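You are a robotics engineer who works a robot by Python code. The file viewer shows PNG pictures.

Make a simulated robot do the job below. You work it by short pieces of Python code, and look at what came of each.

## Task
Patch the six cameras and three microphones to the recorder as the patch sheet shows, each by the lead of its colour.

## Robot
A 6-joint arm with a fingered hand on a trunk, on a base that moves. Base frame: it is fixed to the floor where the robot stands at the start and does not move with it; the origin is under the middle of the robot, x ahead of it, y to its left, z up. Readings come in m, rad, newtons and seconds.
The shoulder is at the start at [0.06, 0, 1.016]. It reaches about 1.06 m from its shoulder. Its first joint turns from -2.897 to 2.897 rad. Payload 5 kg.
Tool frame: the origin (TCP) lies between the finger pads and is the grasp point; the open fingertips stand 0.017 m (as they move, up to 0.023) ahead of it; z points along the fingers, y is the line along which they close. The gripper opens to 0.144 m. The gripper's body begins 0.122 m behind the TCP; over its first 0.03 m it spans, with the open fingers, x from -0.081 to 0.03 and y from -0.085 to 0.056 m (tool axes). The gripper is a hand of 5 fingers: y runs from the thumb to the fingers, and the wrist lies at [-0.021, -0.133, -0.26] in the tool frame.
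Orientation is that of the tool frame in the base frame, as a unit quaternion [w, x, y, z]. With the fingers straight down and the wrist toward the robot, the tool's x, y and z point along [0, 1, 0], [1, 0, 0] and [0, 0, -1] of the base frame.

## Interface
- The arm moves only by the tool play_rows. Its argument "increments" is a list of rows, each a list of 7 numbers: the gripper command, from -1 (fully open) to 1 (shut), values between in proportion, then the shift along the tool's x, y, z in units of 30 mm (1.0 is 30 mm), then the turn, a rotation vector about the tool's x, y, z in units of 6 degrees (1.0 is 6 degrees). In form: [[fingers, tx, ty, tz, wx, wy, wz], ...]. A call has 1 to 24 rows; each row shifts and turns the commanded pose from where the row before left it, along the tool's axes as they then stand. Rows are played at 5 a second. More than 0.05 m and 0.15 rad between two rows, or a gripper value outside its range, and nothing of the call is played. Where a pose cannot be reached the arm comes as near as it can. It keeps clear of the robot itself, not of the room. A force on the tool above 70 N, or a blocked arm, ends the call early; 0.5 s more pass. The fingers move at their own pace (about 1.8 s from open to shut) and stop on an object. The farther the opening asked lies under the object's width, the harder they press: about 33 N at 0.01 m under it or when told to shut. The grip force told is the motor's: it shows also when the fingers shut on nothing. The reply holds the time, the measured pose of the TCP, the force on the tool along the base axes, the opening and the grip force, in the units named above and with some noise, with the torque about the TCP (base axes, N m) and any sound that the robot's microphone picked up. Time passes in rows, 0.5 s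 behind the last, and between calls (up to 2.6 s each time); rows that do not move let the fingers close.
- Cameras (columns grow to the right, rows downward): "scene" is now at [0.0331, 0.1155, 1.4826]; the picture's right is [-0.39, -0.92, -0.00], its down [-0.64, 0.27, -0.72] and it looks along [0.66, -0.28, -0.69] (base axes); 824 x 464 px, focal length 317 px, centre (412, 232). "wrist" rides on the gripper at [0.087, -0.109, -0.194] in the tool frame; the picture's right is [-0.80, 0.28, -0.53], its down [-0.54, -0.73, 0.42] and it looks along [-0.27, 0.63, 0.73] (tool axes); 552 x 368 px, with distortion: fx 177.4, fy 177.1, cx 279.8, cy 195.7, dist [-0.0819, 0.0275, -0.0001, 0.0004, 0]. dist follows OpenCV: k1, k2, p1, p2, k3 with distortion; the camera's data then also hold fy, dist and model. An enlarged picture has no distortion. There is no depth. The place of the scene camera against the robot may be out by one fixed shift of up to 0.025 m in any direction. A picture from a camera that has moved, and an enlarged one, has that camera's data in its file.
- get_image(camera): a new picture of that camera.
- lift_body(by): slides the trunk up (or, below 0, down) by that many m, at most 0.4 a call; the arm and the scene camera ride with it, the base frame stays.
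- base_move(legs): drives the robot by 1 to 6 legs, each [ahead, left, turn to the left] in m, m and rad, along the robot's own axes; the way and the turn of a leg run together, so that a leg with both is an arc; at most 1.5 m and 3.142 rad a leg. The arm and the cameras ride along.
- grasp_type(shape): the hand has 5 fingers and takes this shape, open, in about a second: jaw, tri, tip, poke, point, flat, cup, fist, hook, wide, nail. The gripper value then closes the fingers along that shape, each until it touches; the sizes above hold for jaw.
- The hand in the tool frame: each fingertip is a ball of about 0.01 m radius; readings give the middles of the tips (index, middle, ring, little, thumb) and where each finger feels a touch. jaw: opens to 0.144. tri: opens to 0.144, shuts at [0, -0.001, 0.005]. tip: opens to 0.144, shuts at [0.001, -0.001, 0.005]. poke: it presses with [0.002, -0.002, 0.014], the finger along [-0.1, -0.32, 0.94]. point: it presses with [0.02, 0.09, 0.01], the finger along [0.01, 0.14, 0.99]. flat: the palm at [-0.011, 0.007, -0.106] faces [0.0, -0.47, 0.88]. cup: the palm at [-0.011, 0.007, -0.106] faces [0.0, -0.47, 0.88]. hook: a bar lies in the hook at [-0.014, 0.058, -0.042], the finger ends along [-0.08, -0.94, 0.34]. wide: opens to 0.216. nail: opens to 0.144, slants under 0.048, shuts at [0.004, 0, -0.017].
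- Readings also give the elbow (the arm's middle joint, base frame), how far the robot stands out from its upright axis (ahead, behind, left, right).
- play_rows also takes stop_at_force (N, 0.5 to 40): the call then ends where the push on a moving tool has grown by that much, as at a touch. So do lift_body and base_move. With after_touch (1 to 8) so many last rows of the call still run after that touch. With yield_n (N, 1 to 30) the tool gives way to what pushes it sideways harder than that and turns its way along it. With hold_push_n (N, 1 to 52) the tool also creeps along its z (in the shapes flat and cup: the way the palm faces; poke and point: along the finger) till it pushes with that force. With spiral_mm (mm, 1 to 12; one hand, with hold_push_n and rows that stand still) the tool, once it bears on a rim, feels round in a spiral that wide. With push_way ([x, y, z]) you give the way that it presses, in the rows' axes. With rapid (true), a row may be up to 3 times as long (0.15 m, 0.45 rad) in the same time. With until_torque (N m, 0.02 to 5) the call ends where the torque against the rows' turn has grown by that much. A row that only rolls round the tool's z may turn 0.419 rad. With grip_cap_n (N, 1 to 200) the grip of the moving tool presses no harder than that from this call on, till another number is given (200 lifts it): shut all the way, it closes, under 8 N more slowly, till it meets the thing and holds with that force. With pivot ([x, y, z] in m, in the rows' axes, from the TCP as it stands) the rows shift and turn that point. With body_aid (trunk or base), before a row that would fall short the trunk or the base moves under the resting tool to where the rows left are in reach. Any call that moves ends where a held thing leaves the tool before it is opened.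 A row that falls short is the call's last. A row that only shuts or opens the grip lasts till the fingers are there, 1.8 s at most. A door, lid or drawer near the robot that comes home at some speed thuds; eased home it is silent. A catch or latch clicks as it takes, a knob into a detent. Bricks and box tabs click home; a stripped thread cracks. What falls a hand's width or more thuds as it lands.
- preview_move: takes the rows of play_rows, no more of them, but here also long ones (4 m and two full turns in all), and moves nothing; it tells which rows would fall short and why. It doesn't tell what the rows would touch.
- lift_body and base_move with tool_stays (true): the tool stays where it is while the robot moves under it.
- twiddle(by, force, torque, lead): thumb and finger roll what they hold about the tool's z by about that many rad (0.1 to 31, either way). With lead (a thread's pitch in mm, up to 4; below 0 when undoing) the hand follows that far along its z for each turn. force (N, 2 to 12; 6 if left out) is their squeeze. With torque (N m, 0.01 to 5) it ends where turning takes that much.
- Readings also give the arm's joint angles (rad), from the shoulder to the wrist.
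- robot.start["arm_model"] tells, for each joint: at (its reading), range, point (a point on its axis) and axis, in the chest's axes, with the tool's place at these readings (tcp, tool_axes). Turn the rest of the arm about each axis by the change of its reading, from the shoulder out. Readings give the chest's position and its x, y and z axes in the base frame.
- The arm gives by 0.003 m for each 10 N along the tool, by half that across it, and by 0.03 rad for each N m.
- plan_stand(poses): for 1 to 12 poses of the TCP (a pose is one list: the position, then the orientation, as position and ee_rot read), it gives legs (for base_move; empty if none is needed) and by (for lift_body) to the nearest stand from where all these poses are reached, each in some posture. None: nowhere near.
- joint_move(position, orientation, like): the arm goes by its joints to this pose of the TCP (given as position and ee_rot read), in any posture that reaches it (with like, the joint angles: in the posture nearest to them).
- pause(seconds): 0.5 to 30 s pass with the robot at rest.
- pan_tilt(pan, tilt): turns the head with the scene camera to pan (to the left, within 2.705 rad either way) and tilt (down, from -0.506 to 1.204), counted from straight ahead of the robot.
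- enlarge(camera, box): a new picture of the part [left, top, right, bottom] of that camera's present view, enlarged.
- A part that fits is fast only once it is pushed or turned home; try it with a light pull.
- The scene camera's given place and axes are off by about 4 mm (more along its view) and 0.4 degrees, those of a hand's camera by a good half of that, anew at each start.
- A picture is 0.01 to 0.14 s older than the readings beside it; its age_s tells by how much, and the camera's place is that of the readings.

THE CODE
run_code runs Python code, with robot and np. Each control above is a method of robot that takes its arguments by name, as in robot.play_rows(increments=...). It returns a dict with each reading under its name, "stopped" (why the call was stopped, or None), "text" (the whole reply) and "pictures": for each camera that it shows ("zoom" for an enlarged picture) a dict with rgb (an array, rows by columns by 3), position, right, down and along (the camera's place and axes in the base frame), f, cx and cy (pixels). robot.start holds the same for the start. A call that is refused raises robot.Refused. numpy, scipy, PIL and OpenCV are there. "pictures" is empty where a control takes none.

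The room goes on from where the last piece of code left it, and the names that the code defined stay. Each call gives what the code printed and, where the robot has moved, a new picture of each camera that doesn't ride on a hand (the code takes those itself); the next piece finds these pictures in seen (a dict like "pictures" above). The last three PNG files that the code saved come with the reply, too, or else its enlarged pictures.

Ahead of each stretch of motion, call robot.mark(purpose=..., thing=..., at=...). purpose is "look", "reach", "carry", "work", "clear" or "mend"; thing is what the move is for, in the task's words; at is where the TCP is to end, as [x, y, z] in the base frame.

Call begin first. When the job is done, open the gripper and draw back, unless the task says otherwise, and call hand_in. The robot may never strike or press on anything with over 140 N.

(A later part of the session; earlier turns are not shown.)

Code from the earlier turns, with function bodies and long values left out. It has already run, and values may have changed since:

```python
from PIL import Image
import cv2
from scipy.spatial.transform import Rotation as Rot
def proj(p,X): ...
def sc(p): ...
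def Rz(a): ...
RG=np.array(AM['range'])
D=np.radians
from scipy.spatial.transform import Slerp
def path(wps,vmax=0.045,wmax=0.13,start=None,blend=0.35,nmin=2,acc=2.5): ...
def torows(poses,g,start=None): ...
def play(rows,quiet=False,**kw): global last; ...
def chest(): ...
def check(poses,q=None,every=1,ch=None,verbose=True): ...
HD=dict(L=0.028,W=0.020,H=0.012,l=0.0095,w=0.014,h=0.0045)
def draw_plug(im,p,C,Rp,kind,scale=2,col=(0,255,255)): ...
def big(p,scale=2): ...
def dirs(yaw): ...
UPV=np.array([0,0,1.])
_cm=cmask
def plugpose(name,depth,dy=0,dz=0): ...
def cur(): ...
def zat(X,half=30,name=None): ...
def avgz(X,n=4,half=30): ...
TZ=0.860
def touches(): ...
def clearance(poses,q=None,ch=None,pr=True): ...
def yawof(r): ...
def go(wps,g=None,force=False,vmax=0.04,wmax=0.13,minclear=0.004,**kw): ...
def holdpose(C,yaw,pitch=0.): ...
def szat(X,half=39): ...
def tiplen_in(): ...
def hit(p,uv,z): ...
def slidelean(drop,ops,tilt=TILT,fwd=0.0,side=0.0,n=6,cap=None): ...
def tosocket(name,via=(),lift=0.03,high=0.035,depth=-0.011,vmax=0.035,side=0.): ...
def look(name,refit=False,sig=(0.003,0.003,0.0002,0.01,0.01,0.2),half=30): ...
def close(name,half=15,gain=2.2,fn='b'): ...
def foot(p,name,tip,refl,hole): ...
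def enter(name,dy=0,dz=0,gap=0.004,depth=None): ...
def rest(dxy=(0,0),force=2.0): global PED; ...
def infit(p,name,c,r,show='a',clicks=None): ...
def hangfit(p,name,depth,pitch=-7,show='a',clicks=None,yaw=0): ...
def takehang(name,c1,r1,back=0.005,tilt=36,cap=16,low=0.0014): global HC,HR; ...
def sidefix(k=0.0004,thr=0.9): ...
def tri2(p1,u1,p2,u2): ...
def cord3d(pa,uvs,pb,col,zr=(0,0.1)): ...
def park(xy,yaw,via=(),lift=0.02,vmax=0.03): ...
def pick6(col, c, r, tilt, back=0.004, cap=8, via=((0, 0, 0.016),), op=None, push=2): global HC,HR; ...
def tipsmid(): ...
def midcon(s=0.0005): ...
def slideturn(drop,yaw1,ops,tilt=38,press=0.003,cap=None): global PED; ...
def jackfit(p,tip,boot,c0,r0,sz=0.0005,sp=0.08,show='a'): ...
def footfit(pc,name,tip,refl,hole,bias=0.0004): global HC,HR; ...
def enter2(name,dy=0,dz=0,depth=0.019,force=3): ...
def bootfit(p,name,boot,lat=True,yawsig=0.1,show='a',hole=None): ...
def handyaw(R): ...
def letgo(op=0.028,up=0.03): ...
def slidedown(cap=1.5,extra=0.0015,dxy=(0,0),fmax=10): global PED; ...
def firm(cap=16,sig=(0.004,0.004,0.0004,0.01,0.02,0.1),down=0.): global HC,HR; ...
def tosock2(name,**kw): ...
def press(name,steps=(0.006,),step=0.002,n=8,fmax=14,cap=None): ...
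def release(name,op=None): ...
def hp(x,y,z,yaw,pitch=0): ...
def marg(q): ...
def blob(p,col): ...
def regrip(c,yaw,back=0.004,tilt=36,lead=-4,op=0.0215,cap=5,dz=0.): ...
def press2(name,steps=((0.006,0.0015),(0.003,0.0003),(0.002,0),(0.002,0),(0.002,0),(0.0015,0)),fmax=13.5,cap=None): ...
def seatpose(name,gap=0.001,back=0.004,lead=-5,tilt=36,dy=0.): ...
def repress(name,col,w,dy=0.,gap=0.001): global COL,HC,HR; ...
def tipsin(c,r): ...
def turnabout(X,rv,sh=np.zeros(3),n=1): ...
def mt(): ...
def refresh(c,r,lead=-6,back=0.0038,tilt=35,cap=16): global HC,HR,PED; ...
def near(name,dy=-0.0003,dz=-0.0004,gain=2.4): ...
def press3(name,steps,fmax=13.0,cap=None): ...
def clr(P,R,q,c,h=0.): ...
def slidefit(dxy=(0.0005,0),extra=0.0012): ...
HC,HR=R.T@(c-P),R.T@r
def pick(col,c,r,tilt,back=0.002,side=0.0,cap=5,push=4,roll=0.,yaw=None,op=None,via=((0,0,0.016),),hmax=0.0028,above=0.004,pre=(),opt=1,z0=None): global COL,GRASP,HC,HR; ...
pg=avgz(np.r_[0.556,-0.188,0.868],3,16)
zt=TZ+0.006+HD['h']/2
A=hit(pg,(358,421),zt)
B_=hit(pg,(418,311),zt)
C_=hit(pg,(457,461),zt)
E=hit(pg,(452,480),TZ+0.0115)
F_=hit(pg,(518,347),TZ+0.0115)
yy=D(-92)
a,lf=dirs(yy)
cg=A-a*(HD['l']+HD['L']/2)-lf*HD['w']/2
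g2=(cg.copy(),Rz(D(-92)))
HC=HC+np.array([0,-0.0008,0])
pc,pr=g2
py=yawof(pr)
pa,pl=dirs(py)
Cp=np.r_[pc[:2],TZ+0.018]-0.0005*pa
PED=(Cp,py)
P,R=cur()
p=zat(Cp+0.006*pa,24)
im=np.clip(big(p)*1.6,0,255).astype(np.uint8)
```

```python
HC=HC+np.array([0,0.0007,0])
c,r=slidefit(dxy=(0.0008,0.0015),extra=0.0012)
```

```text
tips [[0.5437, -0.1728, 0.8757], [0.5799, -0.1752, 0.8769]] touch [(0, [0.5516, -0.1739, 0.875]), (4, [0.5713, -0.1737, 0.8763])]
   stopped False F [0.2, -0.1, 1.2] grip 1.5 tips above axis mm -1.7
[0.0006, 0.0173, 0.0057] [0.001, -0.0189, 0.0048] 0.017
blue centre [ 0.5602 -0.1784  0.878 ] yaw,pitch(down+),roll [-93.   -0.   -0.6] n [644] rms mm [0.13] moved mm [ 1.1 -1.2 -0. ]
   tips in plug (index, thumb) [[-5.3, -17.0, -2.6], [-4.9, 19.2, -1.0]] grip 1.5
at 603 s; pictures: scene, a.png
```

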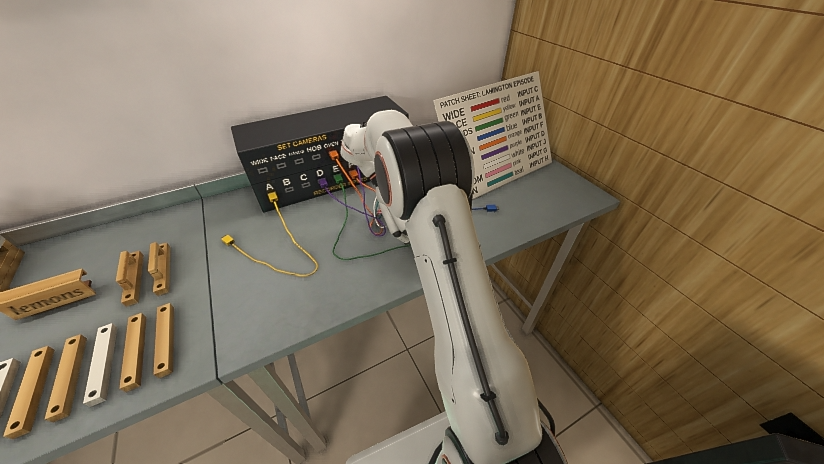

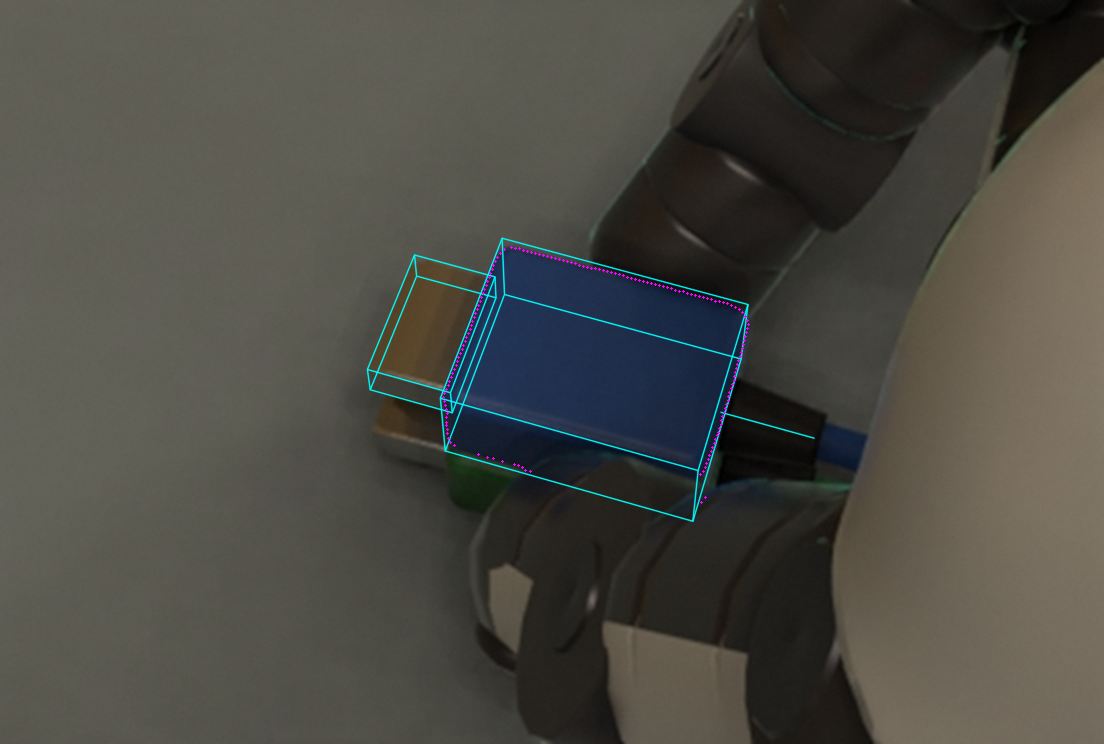

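```python
PED=(np.r_[c[:2],PED[0][2]],yawof(r));HC,HR=cur()[1].T@(c-cur()[0]),cur()[1].T@r
p,c,r=firm(cap=12);tipsin(c,r);touches()
w=robot.get_image(camera='wrist')['pictures']['wrist']
Image.fromarray(w['rgb']).resize((1104,736),Image.LANCZOS).save('a.png')
```

```text
grip 5.7 F [-0.1, 0.1, 2.0]
blue centre [ 0.5604 -0.1786  0.8781] yaw,pitch(down+),roll [-93.3   0.1  -0.1] n [670] rms mm [0.12] moved mm [ 0.2 -0.8  0.1]
   tips mid in plug [-6.4  0.9 -1.4] in-hand tilt 30.8
   tips in plug (index, thumb) [[-6.2, -16.4, -1.6], [-6.6, 18.2, -1.1]] grip 5.7
   tips [[0.5444, -0.1716, 0.8766], [0.579, -0.1731, 0.877]] touch [(0, [0.5503, -0.1722, 0.8769]), (4, [0.5708, -0.173, 0.8771])]
at 605 s; pictures: scene, b.png, a.png
```

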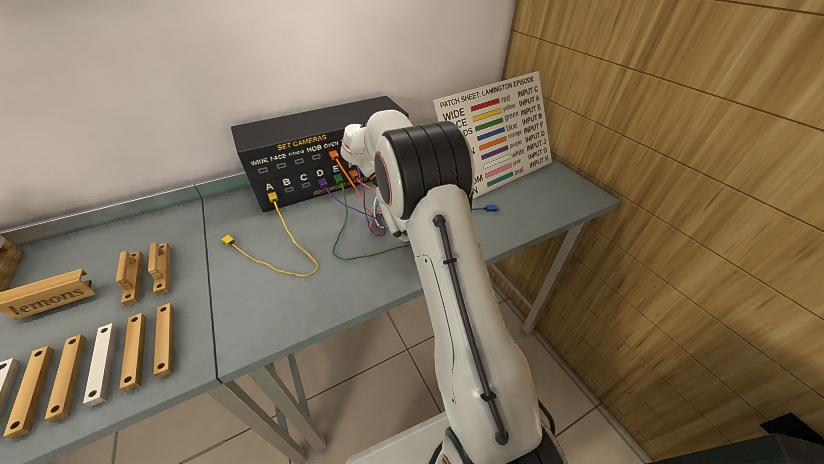

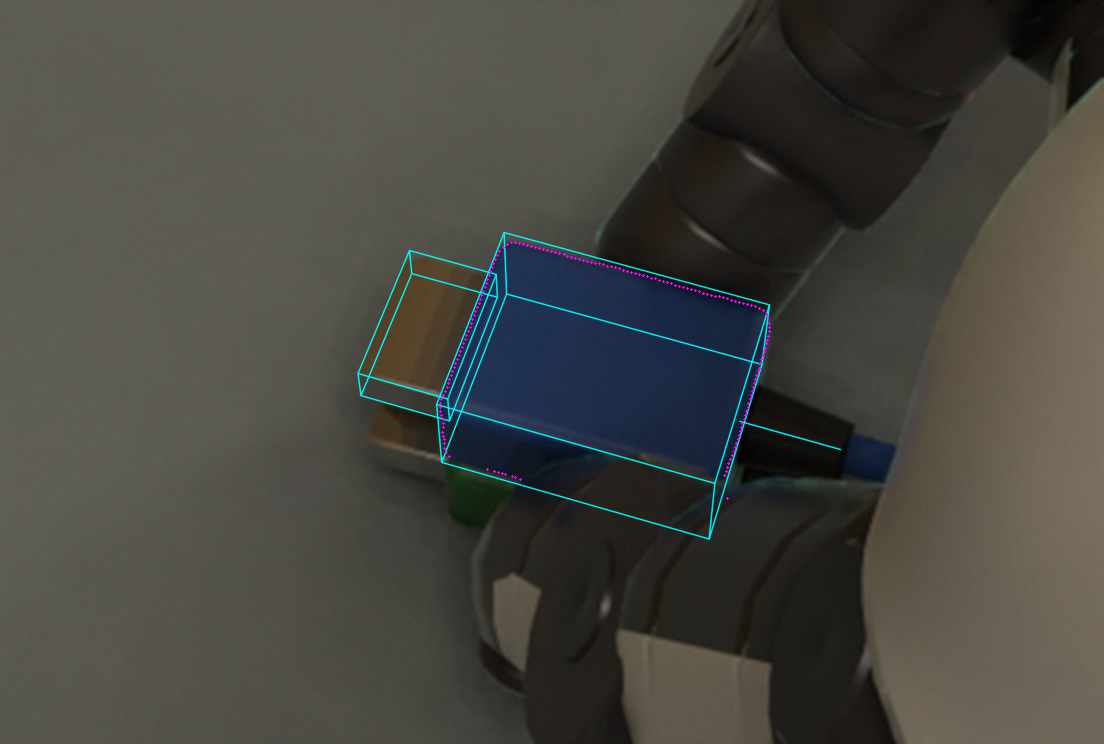

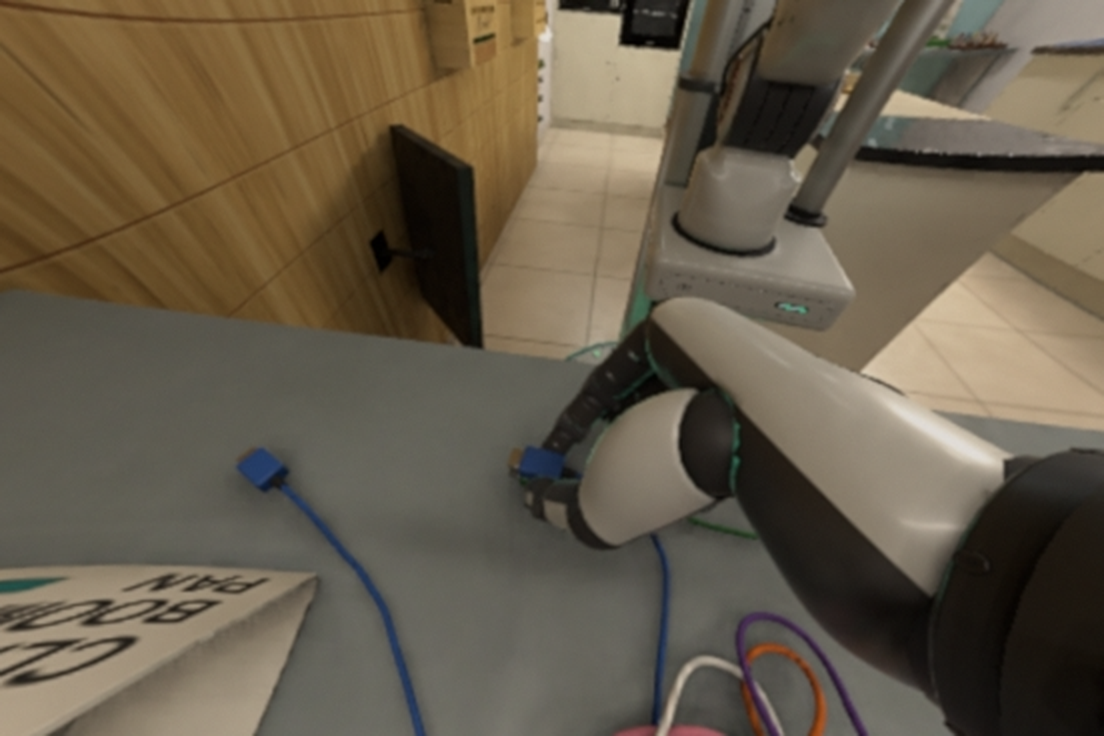

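```python
P,R=cur()
wps=[(P+0.022*UPV,R),hp(0.535,-0.27,0.925,-92),hp(0.54,-0.30,1.02,-75),hp(0.575,-0.29,1.17,-30),hp(0.60,-0.27,1.285,10)]
ps=path(wps,vmax=0.024,wmax=0.11);print(len(ps));best,we,q=clearance(ps);check(ps,every=4)
c_,h_=chest();ch2=(c_+0.16*UPV,h_)
w2=[hp(0.60,-0.27,1.445,10),hp(0.565,-0.115,1.445,12),hp(0.565,-0.105,1.395,15),hp(0.585,-0.03,1.335,20),hp(0.60,0.07,1.25,20),hp(0.66,0.14,1.15,10)]
ps2=path(w2[1:],start=w2[0],vmax=0.024);clearance(ps2,q=q,ch=ch2);check(ps2,q=q,ch=ch2,every=3)
print(RG)
```

```text
25
ikerr 0.0000 maxdj 0.16 q [ 0.44 -0.1   0.    1.45 -0.64  1.22  0.88] j2min -0.11 {'table': (0.032, 'iDIP', 0)}
0 [ 0.561 -0.17   0.889] [ 0.05  0.71  0.    1.34 -1.21  2.23  2.61] e0.0000 dj0.02 elb [ 0.32 -0.01  1.26] wr [ 0.7  -0.03  1.1 ]
4 [ 0.541 -0.24   0.922] [ 0.15  0.63  0.    1.39 -1.27  2.2   2.52] e0.0000 dj0.03 elb [ 0.3  -0.04  1.28] wr [ 0.68 -0.09  1.14]
8 [ 0.537 -0.283  0.994] [ 0.19  0.47  0.    1.47 -1.37  2.12  2.32] e0.0000 dj0.06 elb [ 0.25 -0.04  1.32] wr [ 0.64 -0.11  1.21]
12 [ 0.549 -0.29   1.078] [ 0.18  0.24  0.    1.57 -1.39  1.92  2.09] e0.0000 dj0.07 elb [ 0.18 -0.02  1.35] wr [ 0.58 -0.09  1.29]
16 [ 0.565 -0.286  1.158] [ 0.2   0.03  0.    1.63 -1.29  1.63  1.8 ] e0.0000 dj0.08 elb [ 0.11 -0.01  1.37] wr [ 0.51 -0.09  1.37]
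20 [ 0.58  -0.278  1.231] [ 0.31 -0.09  0.    1.59 -1.01  1.33  1.38] e0.0000 dj0.12 elb [ 0.07 -0.    1.37] wr [ 0.45 -0.12  1.44]
24 [ 0.592 -0.272  1.287] [ 0.44 -0.1   0.    1.45 -0.64  1.22  0.88] e0.0000 dj0.07 elb [ 0.07 -0.    1.37] wr [ 0.42 -0.17  1.5 ]
ikerr 0.0000 maxdj 0.08 q [-0.52  0.18  0.    1.87 -1.27  1.27  2.22] j2min -0.36 {}
0 [ 0.59  -0.262  1.447] [ 0.42 -0.11  0.    1.47 -0.66  1.22  0.89] e0.0000 dj0.02 elb [0.06 0.   1.53] wr [ 0.42 -0.16  1.66]
3 [ 0.575 -0.198  1.447] [ 0.28 -0.21  0.    1.56 -0.77  1.28  1.  ] e0.0000 dj0.05 elb [0.03 0.01 1.53] wr [ 0.4  -0.1   1.66]
6 [ 0.559 -0.129  1.447] [ 0.1  -0.29  0.    1.63 -0.91  1.38  1.12] e0.0000 dj0.06 elb [-0.    0.01  1.53] wr [ 0.39 -0.03  1.66]
9 [ 0.559 -0.101  1.393] [ 0.04 -0.35  0.    1.82 -0.88  1.25  1.23] e0.0000 dj0.06 elb [-0.02  0.01  1.52] wr [ 0.38 -0.01  1.61]
12 [ 0.573 -0.048  1.349] [-0.09 -0.34  0.    1.92 -0.93  1.18  1.39] e0.0000 dj0.05 elb [-0.02 -0.01  1.53] wr [0.39 0.03 1.56]
15 [0.583 0.006 1.304] [-0.23 -0.3   0.    1.99 -1.03  1.16  1.6 ] e0.0000 dj0.08 elb [-0.   -0.01  1.53] wr [0.4  0.08 1.52]
18 [0.593 0.058 1.258] [-0.36 -0.21  0.    2.03 -1.13  1.17  1.82] e0.0000 dj0.07 elb [ 0.03 -0.01  1.53] wr [0.41 0.13 1.47]
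21 [0.619 0.099 1.207] [-0.46 -0.04  0.    1.99 -1.22  1.21  2.04] e0.0000 dj0.07 elb [0.08 0.01 1.53] wr [0.44 0.19 1.42]
24 [0.647 0.134 1.159] [-0.52  0.15  0.    1.89 -1.27  1.26  2.2 ] e0.0000 dj0.06 elb [0.14 0.05 1.52] wr [0.48 0.24 1.37]
25 [0.652 0.138 1.152] [-0.52  0.18  0.    1.87 -1.27  1.27  2.22] e0.0000 dj0.03 elb [0.15 0.05 1.52] wr [0.48 0.24 1.37]
[[-2.8623  2.8623]
 [-1.4661  2.0595]
 [ 0.      0.    ]
 [ 0.0349  2.5656]
 [-2.8623  2.8623]
 [-2.8623  2.8623]
 [-3.002   3.002 ]]
at 605 s; pictures: none, as the robot has not moved
```

```python
robot.mark(purpose='carry',thing='blue lead, lifted free to take its plug to B',at=list(map(float,wps[-1][0])))
r_=go([(P+0.022*UPV,R),hp(0.535,-0.27,0.925,-92),hp(0.54,-0.30,1.02,-75),hp(0.56,-0.295,1.10,-52)],vmax=0.024,wmax=0.11,grip_cap_n=12)
robot.get_image(camera='wrist');w=robot.get_image(camera='wrist')['pictures']['wrist']
Image.fromarray(w['rgb']).resize((1104,736),Image.LANCZOS).save('a.png')
s=szat(np.array([0.66,-0.15,0.9]),75);Image.fromarray(s['rgb']).resize((1236,696)).save('b.png')
```

```text
ikerr 0.0000 maxdj 0.06 q [ 0.18  0.19  0.    1.59 -1.39  1.86  2.01] j2min 0.19 {'table': (0.031, 'iDIP', 0)}
t 608.0 | position [0.5548, -0.2897, 1.1009] | ee_rot [0.116, 0.863, -0.43, 0.238] | ft_force [0.5, -0.1, 0.0] | ft_torque [-0.02, -0.08, 0.01] | opening 0.0142 | finger_force 4.8 | joint angles [0.173, 0.19, 0.0, 1.58, -1.393, 1.869, 2.005]
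   > touch: [[0.0012, 0.0101, 0.0059], -, -, -, [-0.0002, -0.0107, 0.0037]]
   > joints allow a turn about the tool's z of: [1.745, -1.92]
   tips [0.0006, 0.0174, 0.0059] [-0.0002, -0.0182, 0.0037] stopped: None
at 611 s; pictures: scene, a.png, b.png
```

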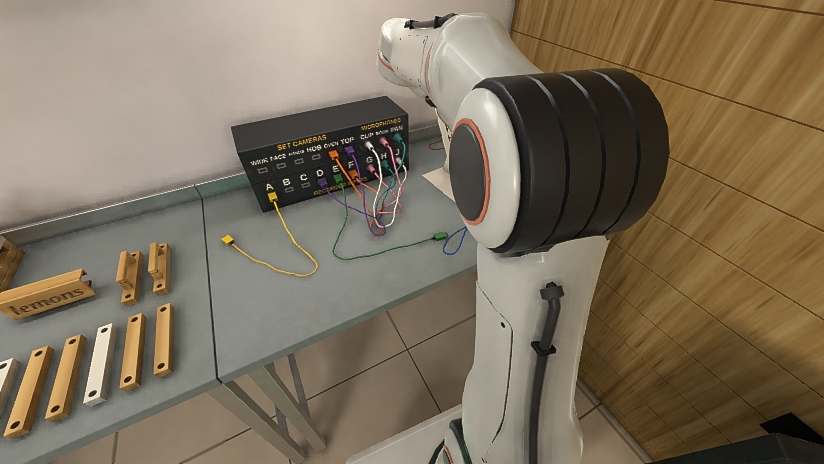

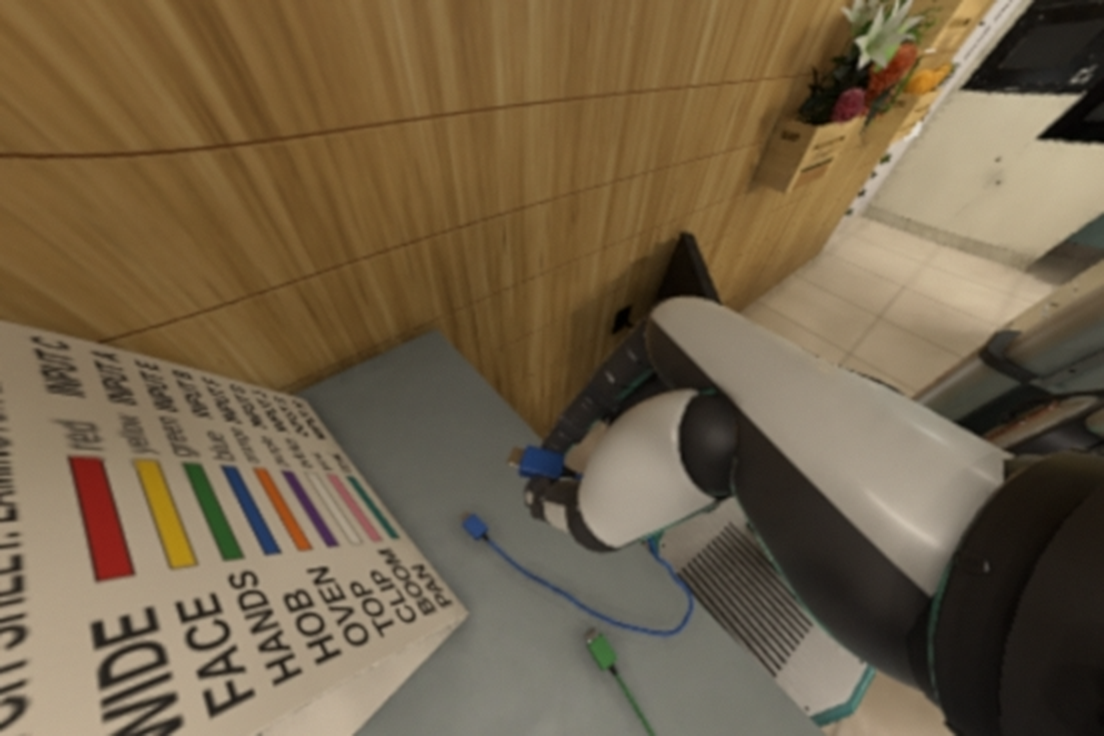

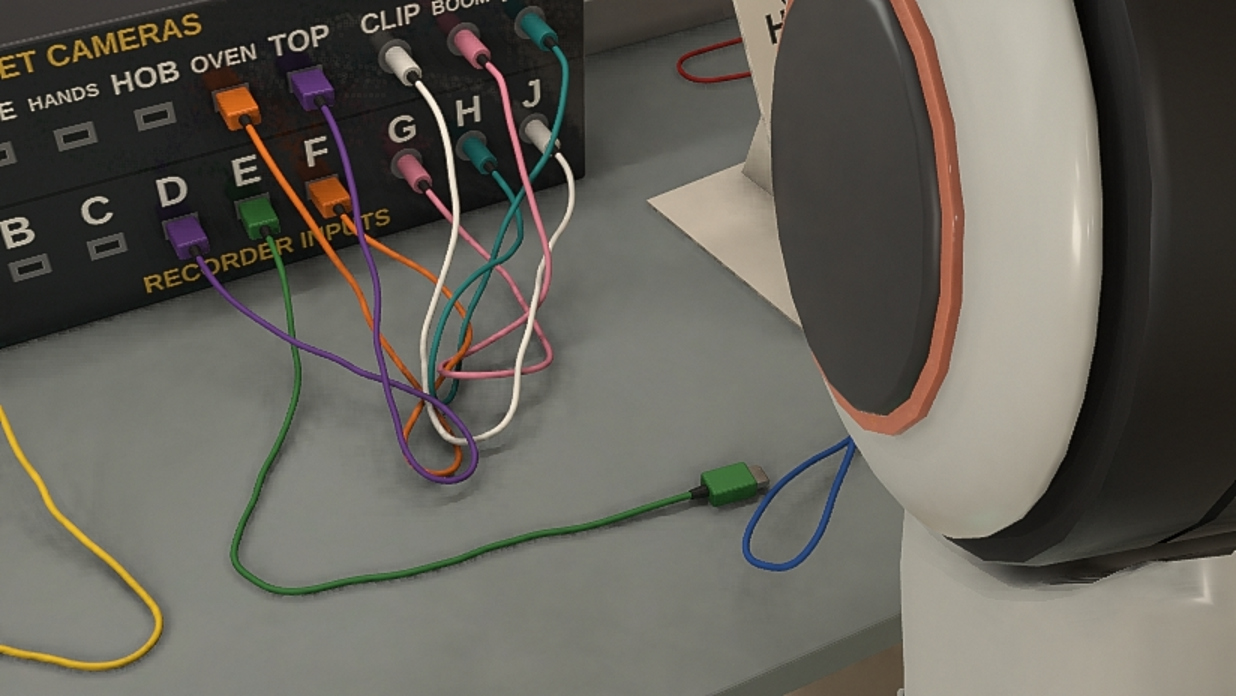

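```python
r_=go([hp(0.58,-0.295,1.19,-25),hp(0.61,-0.29,1.285,10)],vmax=0.024,wmax=0.11,grip_cap_n=14)
last=robot.lift_body(by=0.16);print(last['stopped'],last['position'],last['finger_force'],last['chest position'])
robot.get_image(camera='wrist');w=robot.get_image(camera='wrist')['pictures']['wrist']
Image.fromarray(w['rgb']).resize((1104,736),Image.LANCZOS).save('a.png')
```

```text
ikerr 0.0000 maxdj 0.16 q [ 0.47 -0.04  0.    1.4  -0.62  1.21  0.84] j2min -0.07 {}
t 613.5 | position [0.6016, -0.2922, 1.2879] | ee_rot [-0.027, 0.96, 0.079, 0.267] | ft_force [-0.7, -0.5, -1.7] | ft_torque [-0.01, 0.0, 0.0] | opening 0.0137 | finger_force 6.4 | joint angles [0.471, -0.049, 0.0, 1.398, -0.606, 1.206, 0.836]
   > touch: [[0.0008, 0.0103, 0.0054], -, -, -, [0.0006, -0.01, 0.0047]]
   > joints allow a turn about the tool's z of: [0.873, -2.618]
   tips [0.0017, 0.016, 0.0064] [-0.0002, -0.0182, 0.0037] stopped: None
None [0.602, -0.2917, 1.4481] 6.3 [0.0007, -0.0002, 1.1747]
at 618 s; pictures: scene, a.png
```

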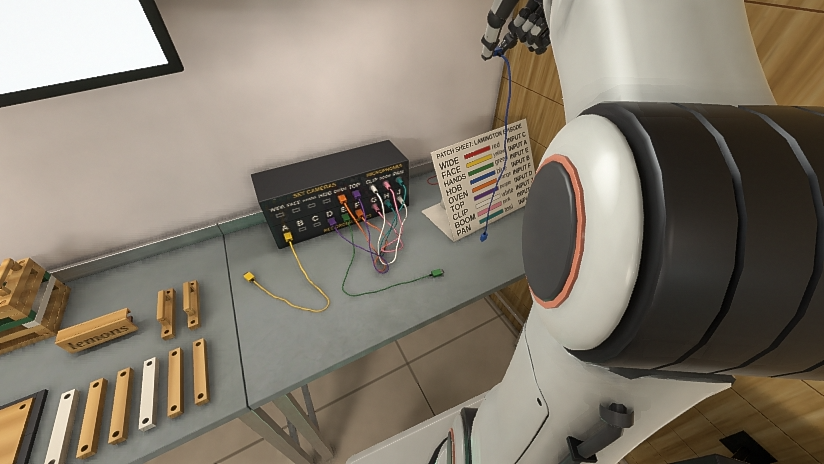

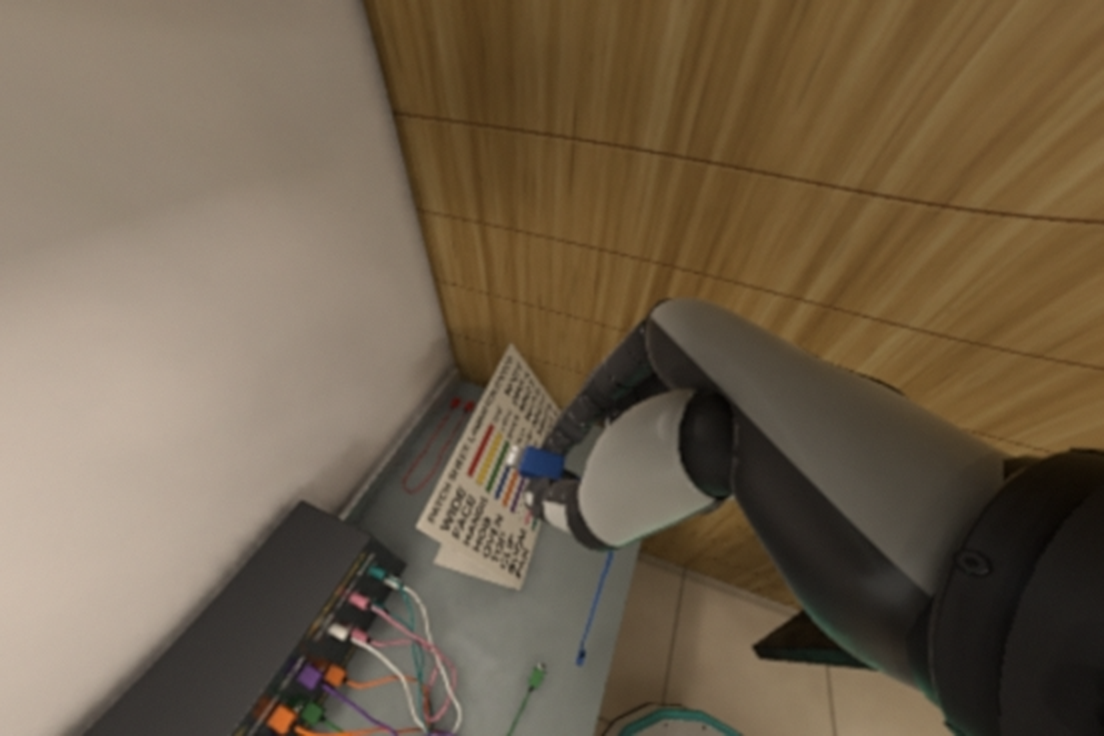

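```python
P,R=cur();Hc=P+R@HC;guess=Hc-0.069*dirs(D(10))[0]-0.528*UPV;print(Hc,guess)
s=szat(guess,25);wz=zat(guess,25)
Image.fromarray(big(s)).save('a.png');Image.fromarray(big(wz)).save('b.png')
```

```text
[ 0.6104 -0.2902  1.4462] [ 0.5425 -0.3021  0.9182]
at 622 s; pictures: a.png, b.png
```

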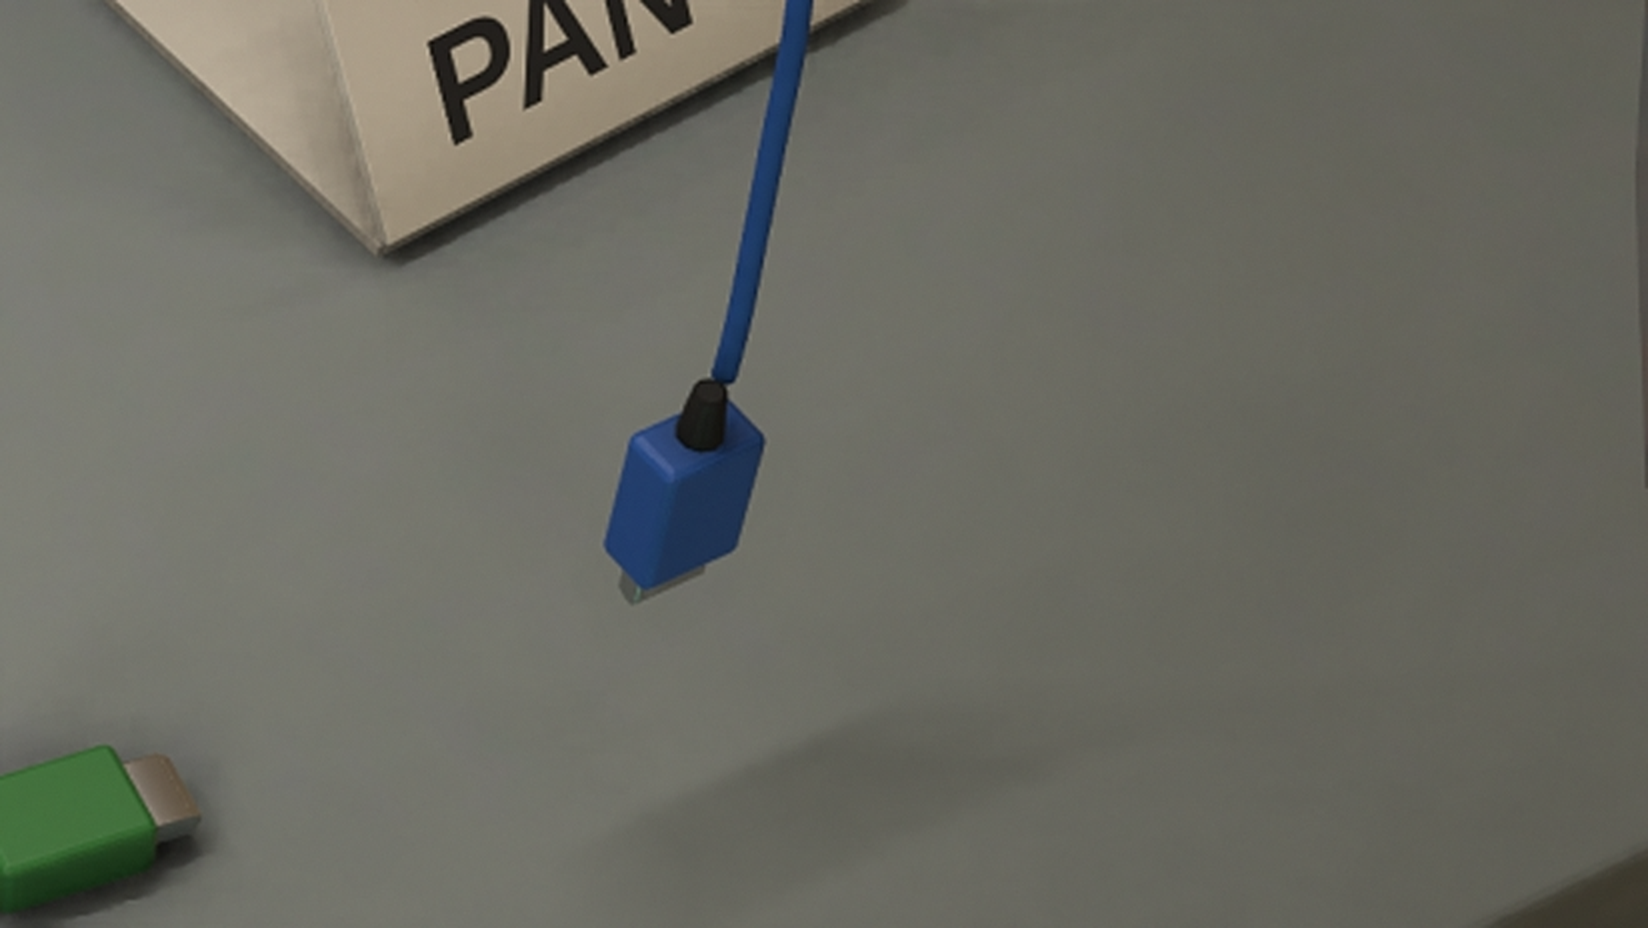

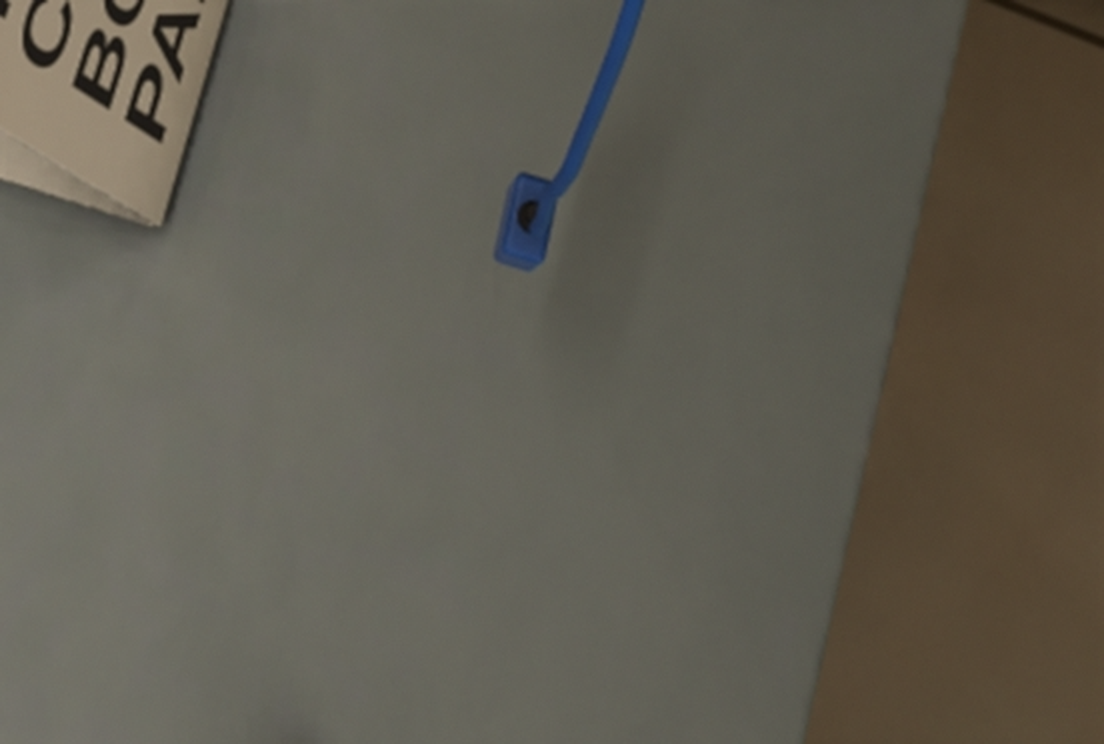

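```python
print(tri2(s,(688,500),wz,(524,225)))
def prev(wps,**kw):
    ps=path(wps,**kw);best,we,q=clearance(ps)
    rows=torows(ps,1)
    if len(rows)>24: rows=torows(ps[1::2]+([ps[-1]] if len(ps)%2 else []),1)
    r=robot.preview_move(increments=rows);print(len(ps),r['text'][:600]);return ps
for x,pt in((0.545,0),(0.545,12),(0.555,0)):
    prev([hp(0.575,-0.17,1.446,32,pt),hp(x,-0.08,1.44,45,pt),hp(x+0.007,-0.07,1.395,45,pt),hp(x+0.03,0.0,1.335,40,pt),hp(0.585,0.10,1.25,22)],vmax=0.024,wmax=0.1)
```

```text
(array([ 0.5697, -0.3199,  0.8744]), np.float64(0.03512033076938903))
ikerr 0.0000 maxdj 0.19 q [-0.46 -0.23  0.    2.05 -1.16  1.21  1.85] j2min -0.42 {}
22 every row is in reach
fingertips at the last pose, as now bent (base frame): [[0.586, 0.083, 1.247], [0.526, 0.08, 1.318], [0.502, 0.074, 1.314], [0.483, 0.068, 1.311], [0.572, 0.116, 1.249]]
ikerr 0.0000 maxdj 0.17 q [-0.46 -0.23  0.    2.05 -1.16  1.21  1.85] j2min -0.32 {}
23 every row is in reach
fingertips at the last pose, as now bent (base frame): [[0.586, 0.083, 1.247], [0.526, 0.08, 1.318], [0.502, 0.074, 1.314], [0.483, 0.068, 1.311], [0.572, 0.116, 1.249]]
ikerr 0.0000 maxdj 0.19 q [-0.46 -0.23  0.    2.05 -1.16  1.21  1.85] j2min -0.39 {}
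22 every row is in reach
fingertips at the last pose, as now bent (base frame): [[0.586, 0.083, 1.247], [0.526, 0.079, 1.318], [0.502, 0.073, 1.314], [0.483, 0.068, 1.312], [0.573, 0.116, 1.248]]
at 628 s; pictures: scene
```

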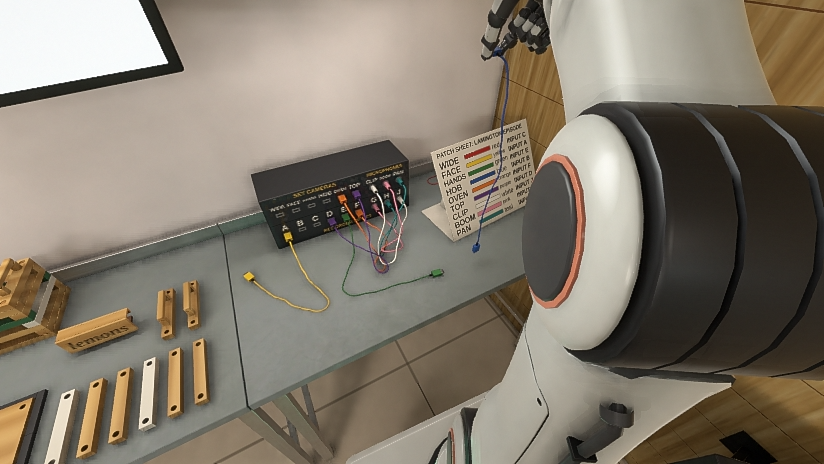

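```python
def swing(col,z,n=12,win=0.09):
    out=[]
    P,R=cur();Hc=P+R@HC;g_=Hc-0.069*dirs(yawof(R@HR))[0];g_[2]=z
    for i in range(n):
        r=robot.get_image(camera='scene');p=sc(r['pictures']['scene']);u,v=proj(p,g_)
        m=_cm(p['rgb'],col).astype(np.uint8);mm=np.zeros_like(m);mm[int(v-22):int(v+22),int(u-30):int(u+30)]=1
        d=cv2.GaussianBlur((m*mm).astype(float),(0,0),2.0);vv,uu=np.unravel_index(d.argmax(),d.shape)
        X=hit(p,(2*uu+1,2*vv+1),z);out.append((r.get('t',0),X[0],X[1]))
    out=np.array(out);print(out.round(3));print('mean',out[:,1:].mean(0).round(3),'expected',g_.round(3));return out
o=swing('blue',0.918)
```

```text
[[ 0.     0.554 -0.318]
 [ 0.     0.543 -0.273]
 [ 0.     0.561 -0.322]
 [ 0.     0.539 -0.271]
 [ 0.     0.564 -0.317]
 [ 0.     0.539 -0.281]
 [ 0.     0.561 -0.301]
 [ 0.     0.543 -0.294]
 [ 0.     0.553 -0.289]
 [ 0.     0.551 -0.305]
 [ 0.     0.544 -0.281]
 [ 0.     0.555 -0.305]]
mean [ 0.551 -0.296] expected [ 0.542 -0.301  0.918]
at 638 s; pictures: none, as the robot has not moved
```

```python
def tri_path(a,b,n=14):
    v=np.minimum(np.arange(n)+0.5,n-np.arange(n)-0.5);u=np.cumsum(v)/v.sum()
    sl=Slerp([0,1],Rot.from_matrix(np.array([a[1],b[1]])));return [(a[0]*(1-x)+b[0]*x,sl(min(x,1)).as_matrix()) for x in u]
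A_=hp(0.543,-0.085,1.438,45,0)
ps=tri_path(cur(),A_)+path([hp(0.548,-0.078,1.395,45),hp(0.565,-0.03,1.335,40)],start=A_,vmax=0.016)
robot.mark(purpose='carry',thing='blue lead, far plug laid on the table',at=list(map(float,ps[-1][0])))
clearance(ps);print(len(ps));r_=play(torows(ps,1))
s=szat(np.array([0.53,-0.06,0.87]),55);Image.fromarray(s['rgb']).resize((1236,696)).save('b.png')
```

```text
ikerr 0.0000 maxdj 0.09 q [ 0.1  -0.43  0.    2.   -0.42  0.91  0.81] j2min -0.43 {}
24
t 643.6 | position [0.5588, -0.0343, 1.3372] | ee_rot [-0.093, 0.909, 0.322, 0.248] | ft_force [-0.5, -0.5, -0.3] | ft_torque [0.0, -0.02, -0.02] | opening 0.0139 | finger_force 6.0 | joint angles [0.099, -0.428, 0.0, 2.002, -0.431, 0.908, 0.813]
   > touch: [[0.0013, 0.0091, 0.0063], -, -, -, [0.0003, -0.0097, 0.0045]]
   > joints allow a turn about the tool's z of: [3.491, -0.349]
   tips [0.0017, 0.016, 0.0064] [0.0003, -0.0182, 0.0036] stopped: None
at 645 s; pictures: scene, b.png
```

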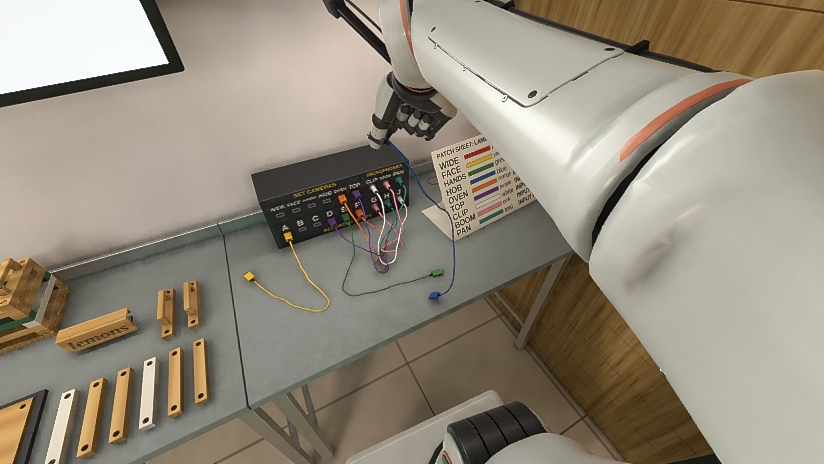

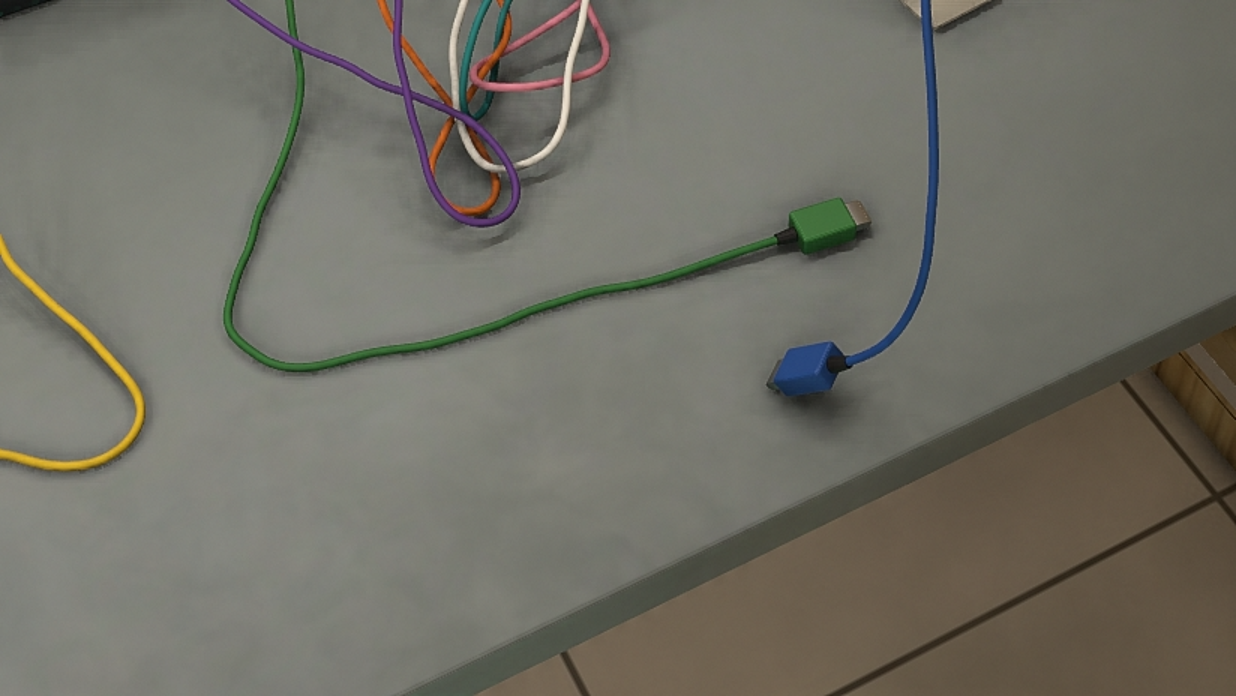

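```python
r_=go([hp(0.59,0.115,1.355,30)],vmax=0.02)
s=szat(np.array([0.53,-0.06,0.87]),55);Image.fromarray(s['rgb']).resize((1236,696)).save('b.png')
```

```text
ikerr 0.0000 maxdj 0.10 q [-0.43 -0.26  0.    1.82 -1.04  1.3   1.48] j2min -0.43 {}
t 647.5 | position [0.583, 0.1114, 1.3567] | ee_rot [-0.074, 0.932, 0.246, 0.256] | ft_force [0.1, -0.3, -0.3] | ft_torque [0.0, 0.02, 0.02] | opening 0.0141 | finger_force 6.4 | joint angles [-0.428, -0.26, 0.0, 1.822, -1.03, 1.29, 1.471]
   > touch: [[0.0013, 0.0097, 0.0052], -, -, -, [0.0007, -0.0103, 0.0038]]
   > joints allow a turn about the tool's z of: [2.793, -0.873]
   tips [0.0017, 0.016, 0.0064] [0.0012, -0.0179, 0.0042] stopped: None
at 649 s; pictures: scene, b.png
```

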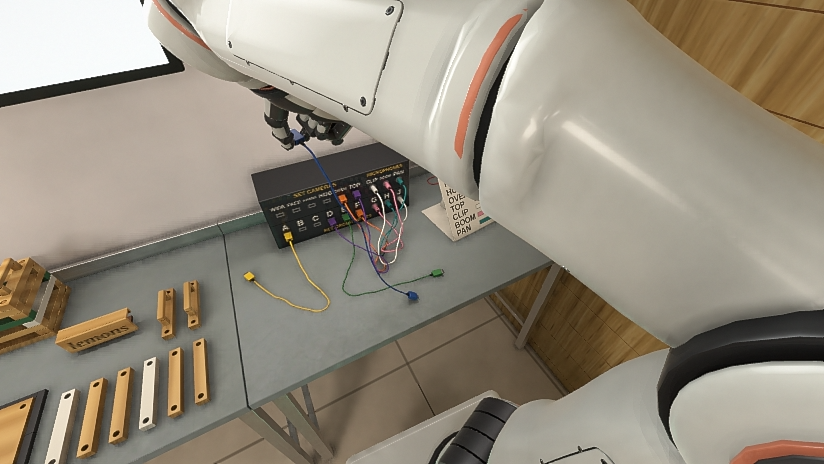

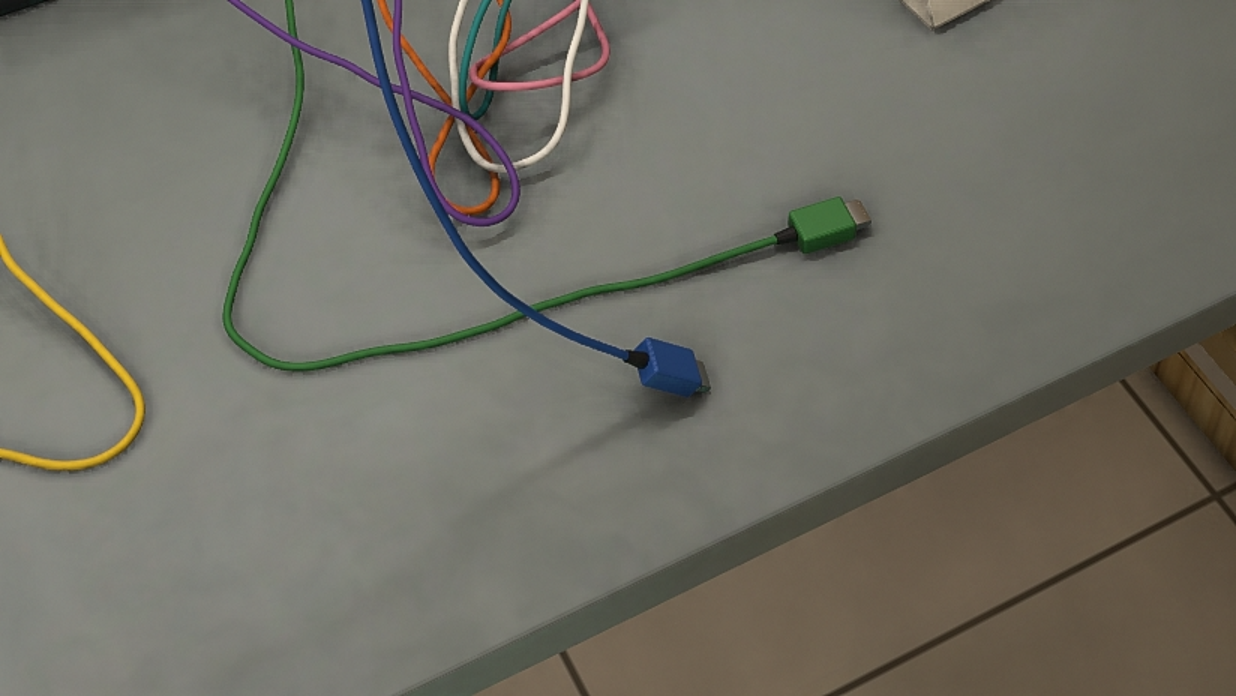

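```python
robot.mark(purpose='carry',thing='blue plug to B',at=list(map(float,plugpose('B',-0.008)[0])))
r_=go([hp(0.59,0.16,1.325,22),hp(0.60,0.215,1.275,12)],vmax=0.02)
last=robot.lift_body(by=-0.16);print(last['stopped'],last['position'],last['finger_force'],last['chest position'])
s=szat(np.array([0.56,0.03,0.87]),65);Image.fromarray(s['rgb']).resize((1236,696)).save('b.png')
```

```text
ikerr 0.0000 maxdj 0.08 q [-0.72  0.06  0.    1.69 -1.32  1.66  1.94] j2min -0.25 {}
t 651.9 | position [0.5914, 0.2117, 1.2774] | ee_rot [-0.03, 0.959, 0.091, 0.265] | ft_force [0.2, 0.3, 0.3] | ft_torque [0.0, -0.03, 0.01] | opening 0.0143 | finger_force 5.8 | joint angles [-0.716, 0.061, 0.0, 1.688, -1.323, 1.663, 1.934]
   > touch: [[0.0008, 0.0098, 0.0052], -, -, -, [0.0006, -0.0103, 0.0041]]
   > joints allow a turn about the tool's z of: [1.92, -1.571]
   tips [0.0017, 0.016, 0.0064] [-0.0001, -0.0191, 0.0036] stopped: None
None [0.59, 0.2116, 1.119] 6.5 [0.0002, 0.0017, 1.0189]
at 654 s; pictures: scene, b.png
```

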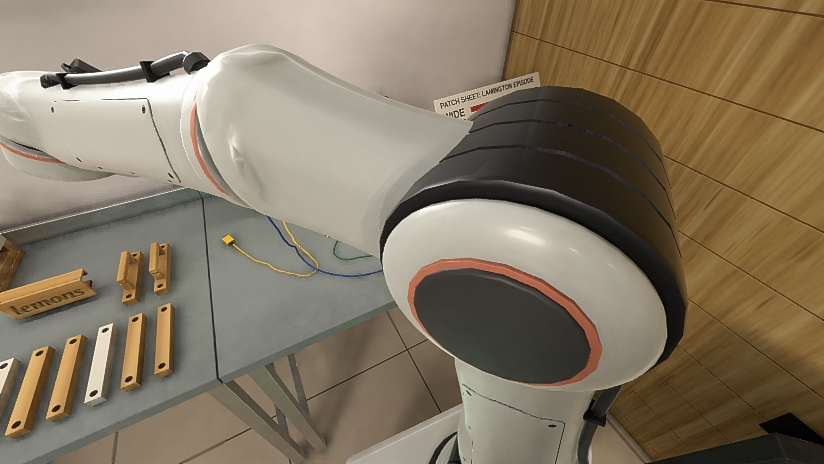

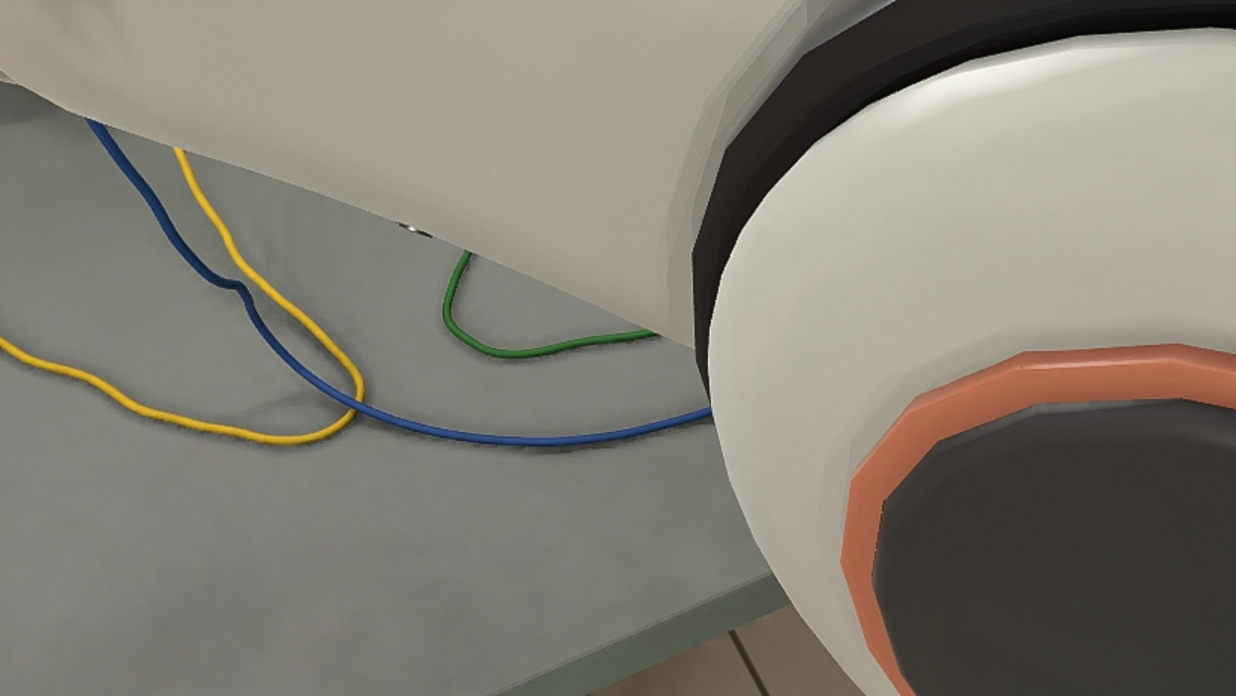

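```python
p,c,r=tosock2('B',lift=-0.001,via=[hp(0.72,0.18,1.0,6)],high=0.03,depth=-0.008,vmax=0.03)
```

```text
ikerr 0.0000 maxdj 0.07 q [-0.44  0.73  0.    1.24 -1.26  1.33  2.13] j2min 0.08 {'panel': (0.026, 'itip', 12)}
None
pinch-socket [-35.9   0.1  -3.7] F [0.8 0.3 1.3] T [0.0, 0.01, -0.02] grip 6.4 op 0.014 tips [0.0017 0.016  0.0064] [ 0.0006 -0.0182  0.0048] []
panel fit at B back 0.6 left -0.8 mm, yaw 5.01 deg, corr 0.64
tip-socket mm [-8.3  0.4 -1.8]
grip 6.4
blue centre [0.8263 0.1609 0.9139] yaw,pitch(down+),roll [-2.5 -1.   0.3] n [429] rms mm [0.37] moved mm [-0.3  0.1 -0. ]
[-8.8 -2.5 -1.4] [-7.5 -1.   0.3]
at 658 s; pictures: scene, c.png, a.png, b.png
```

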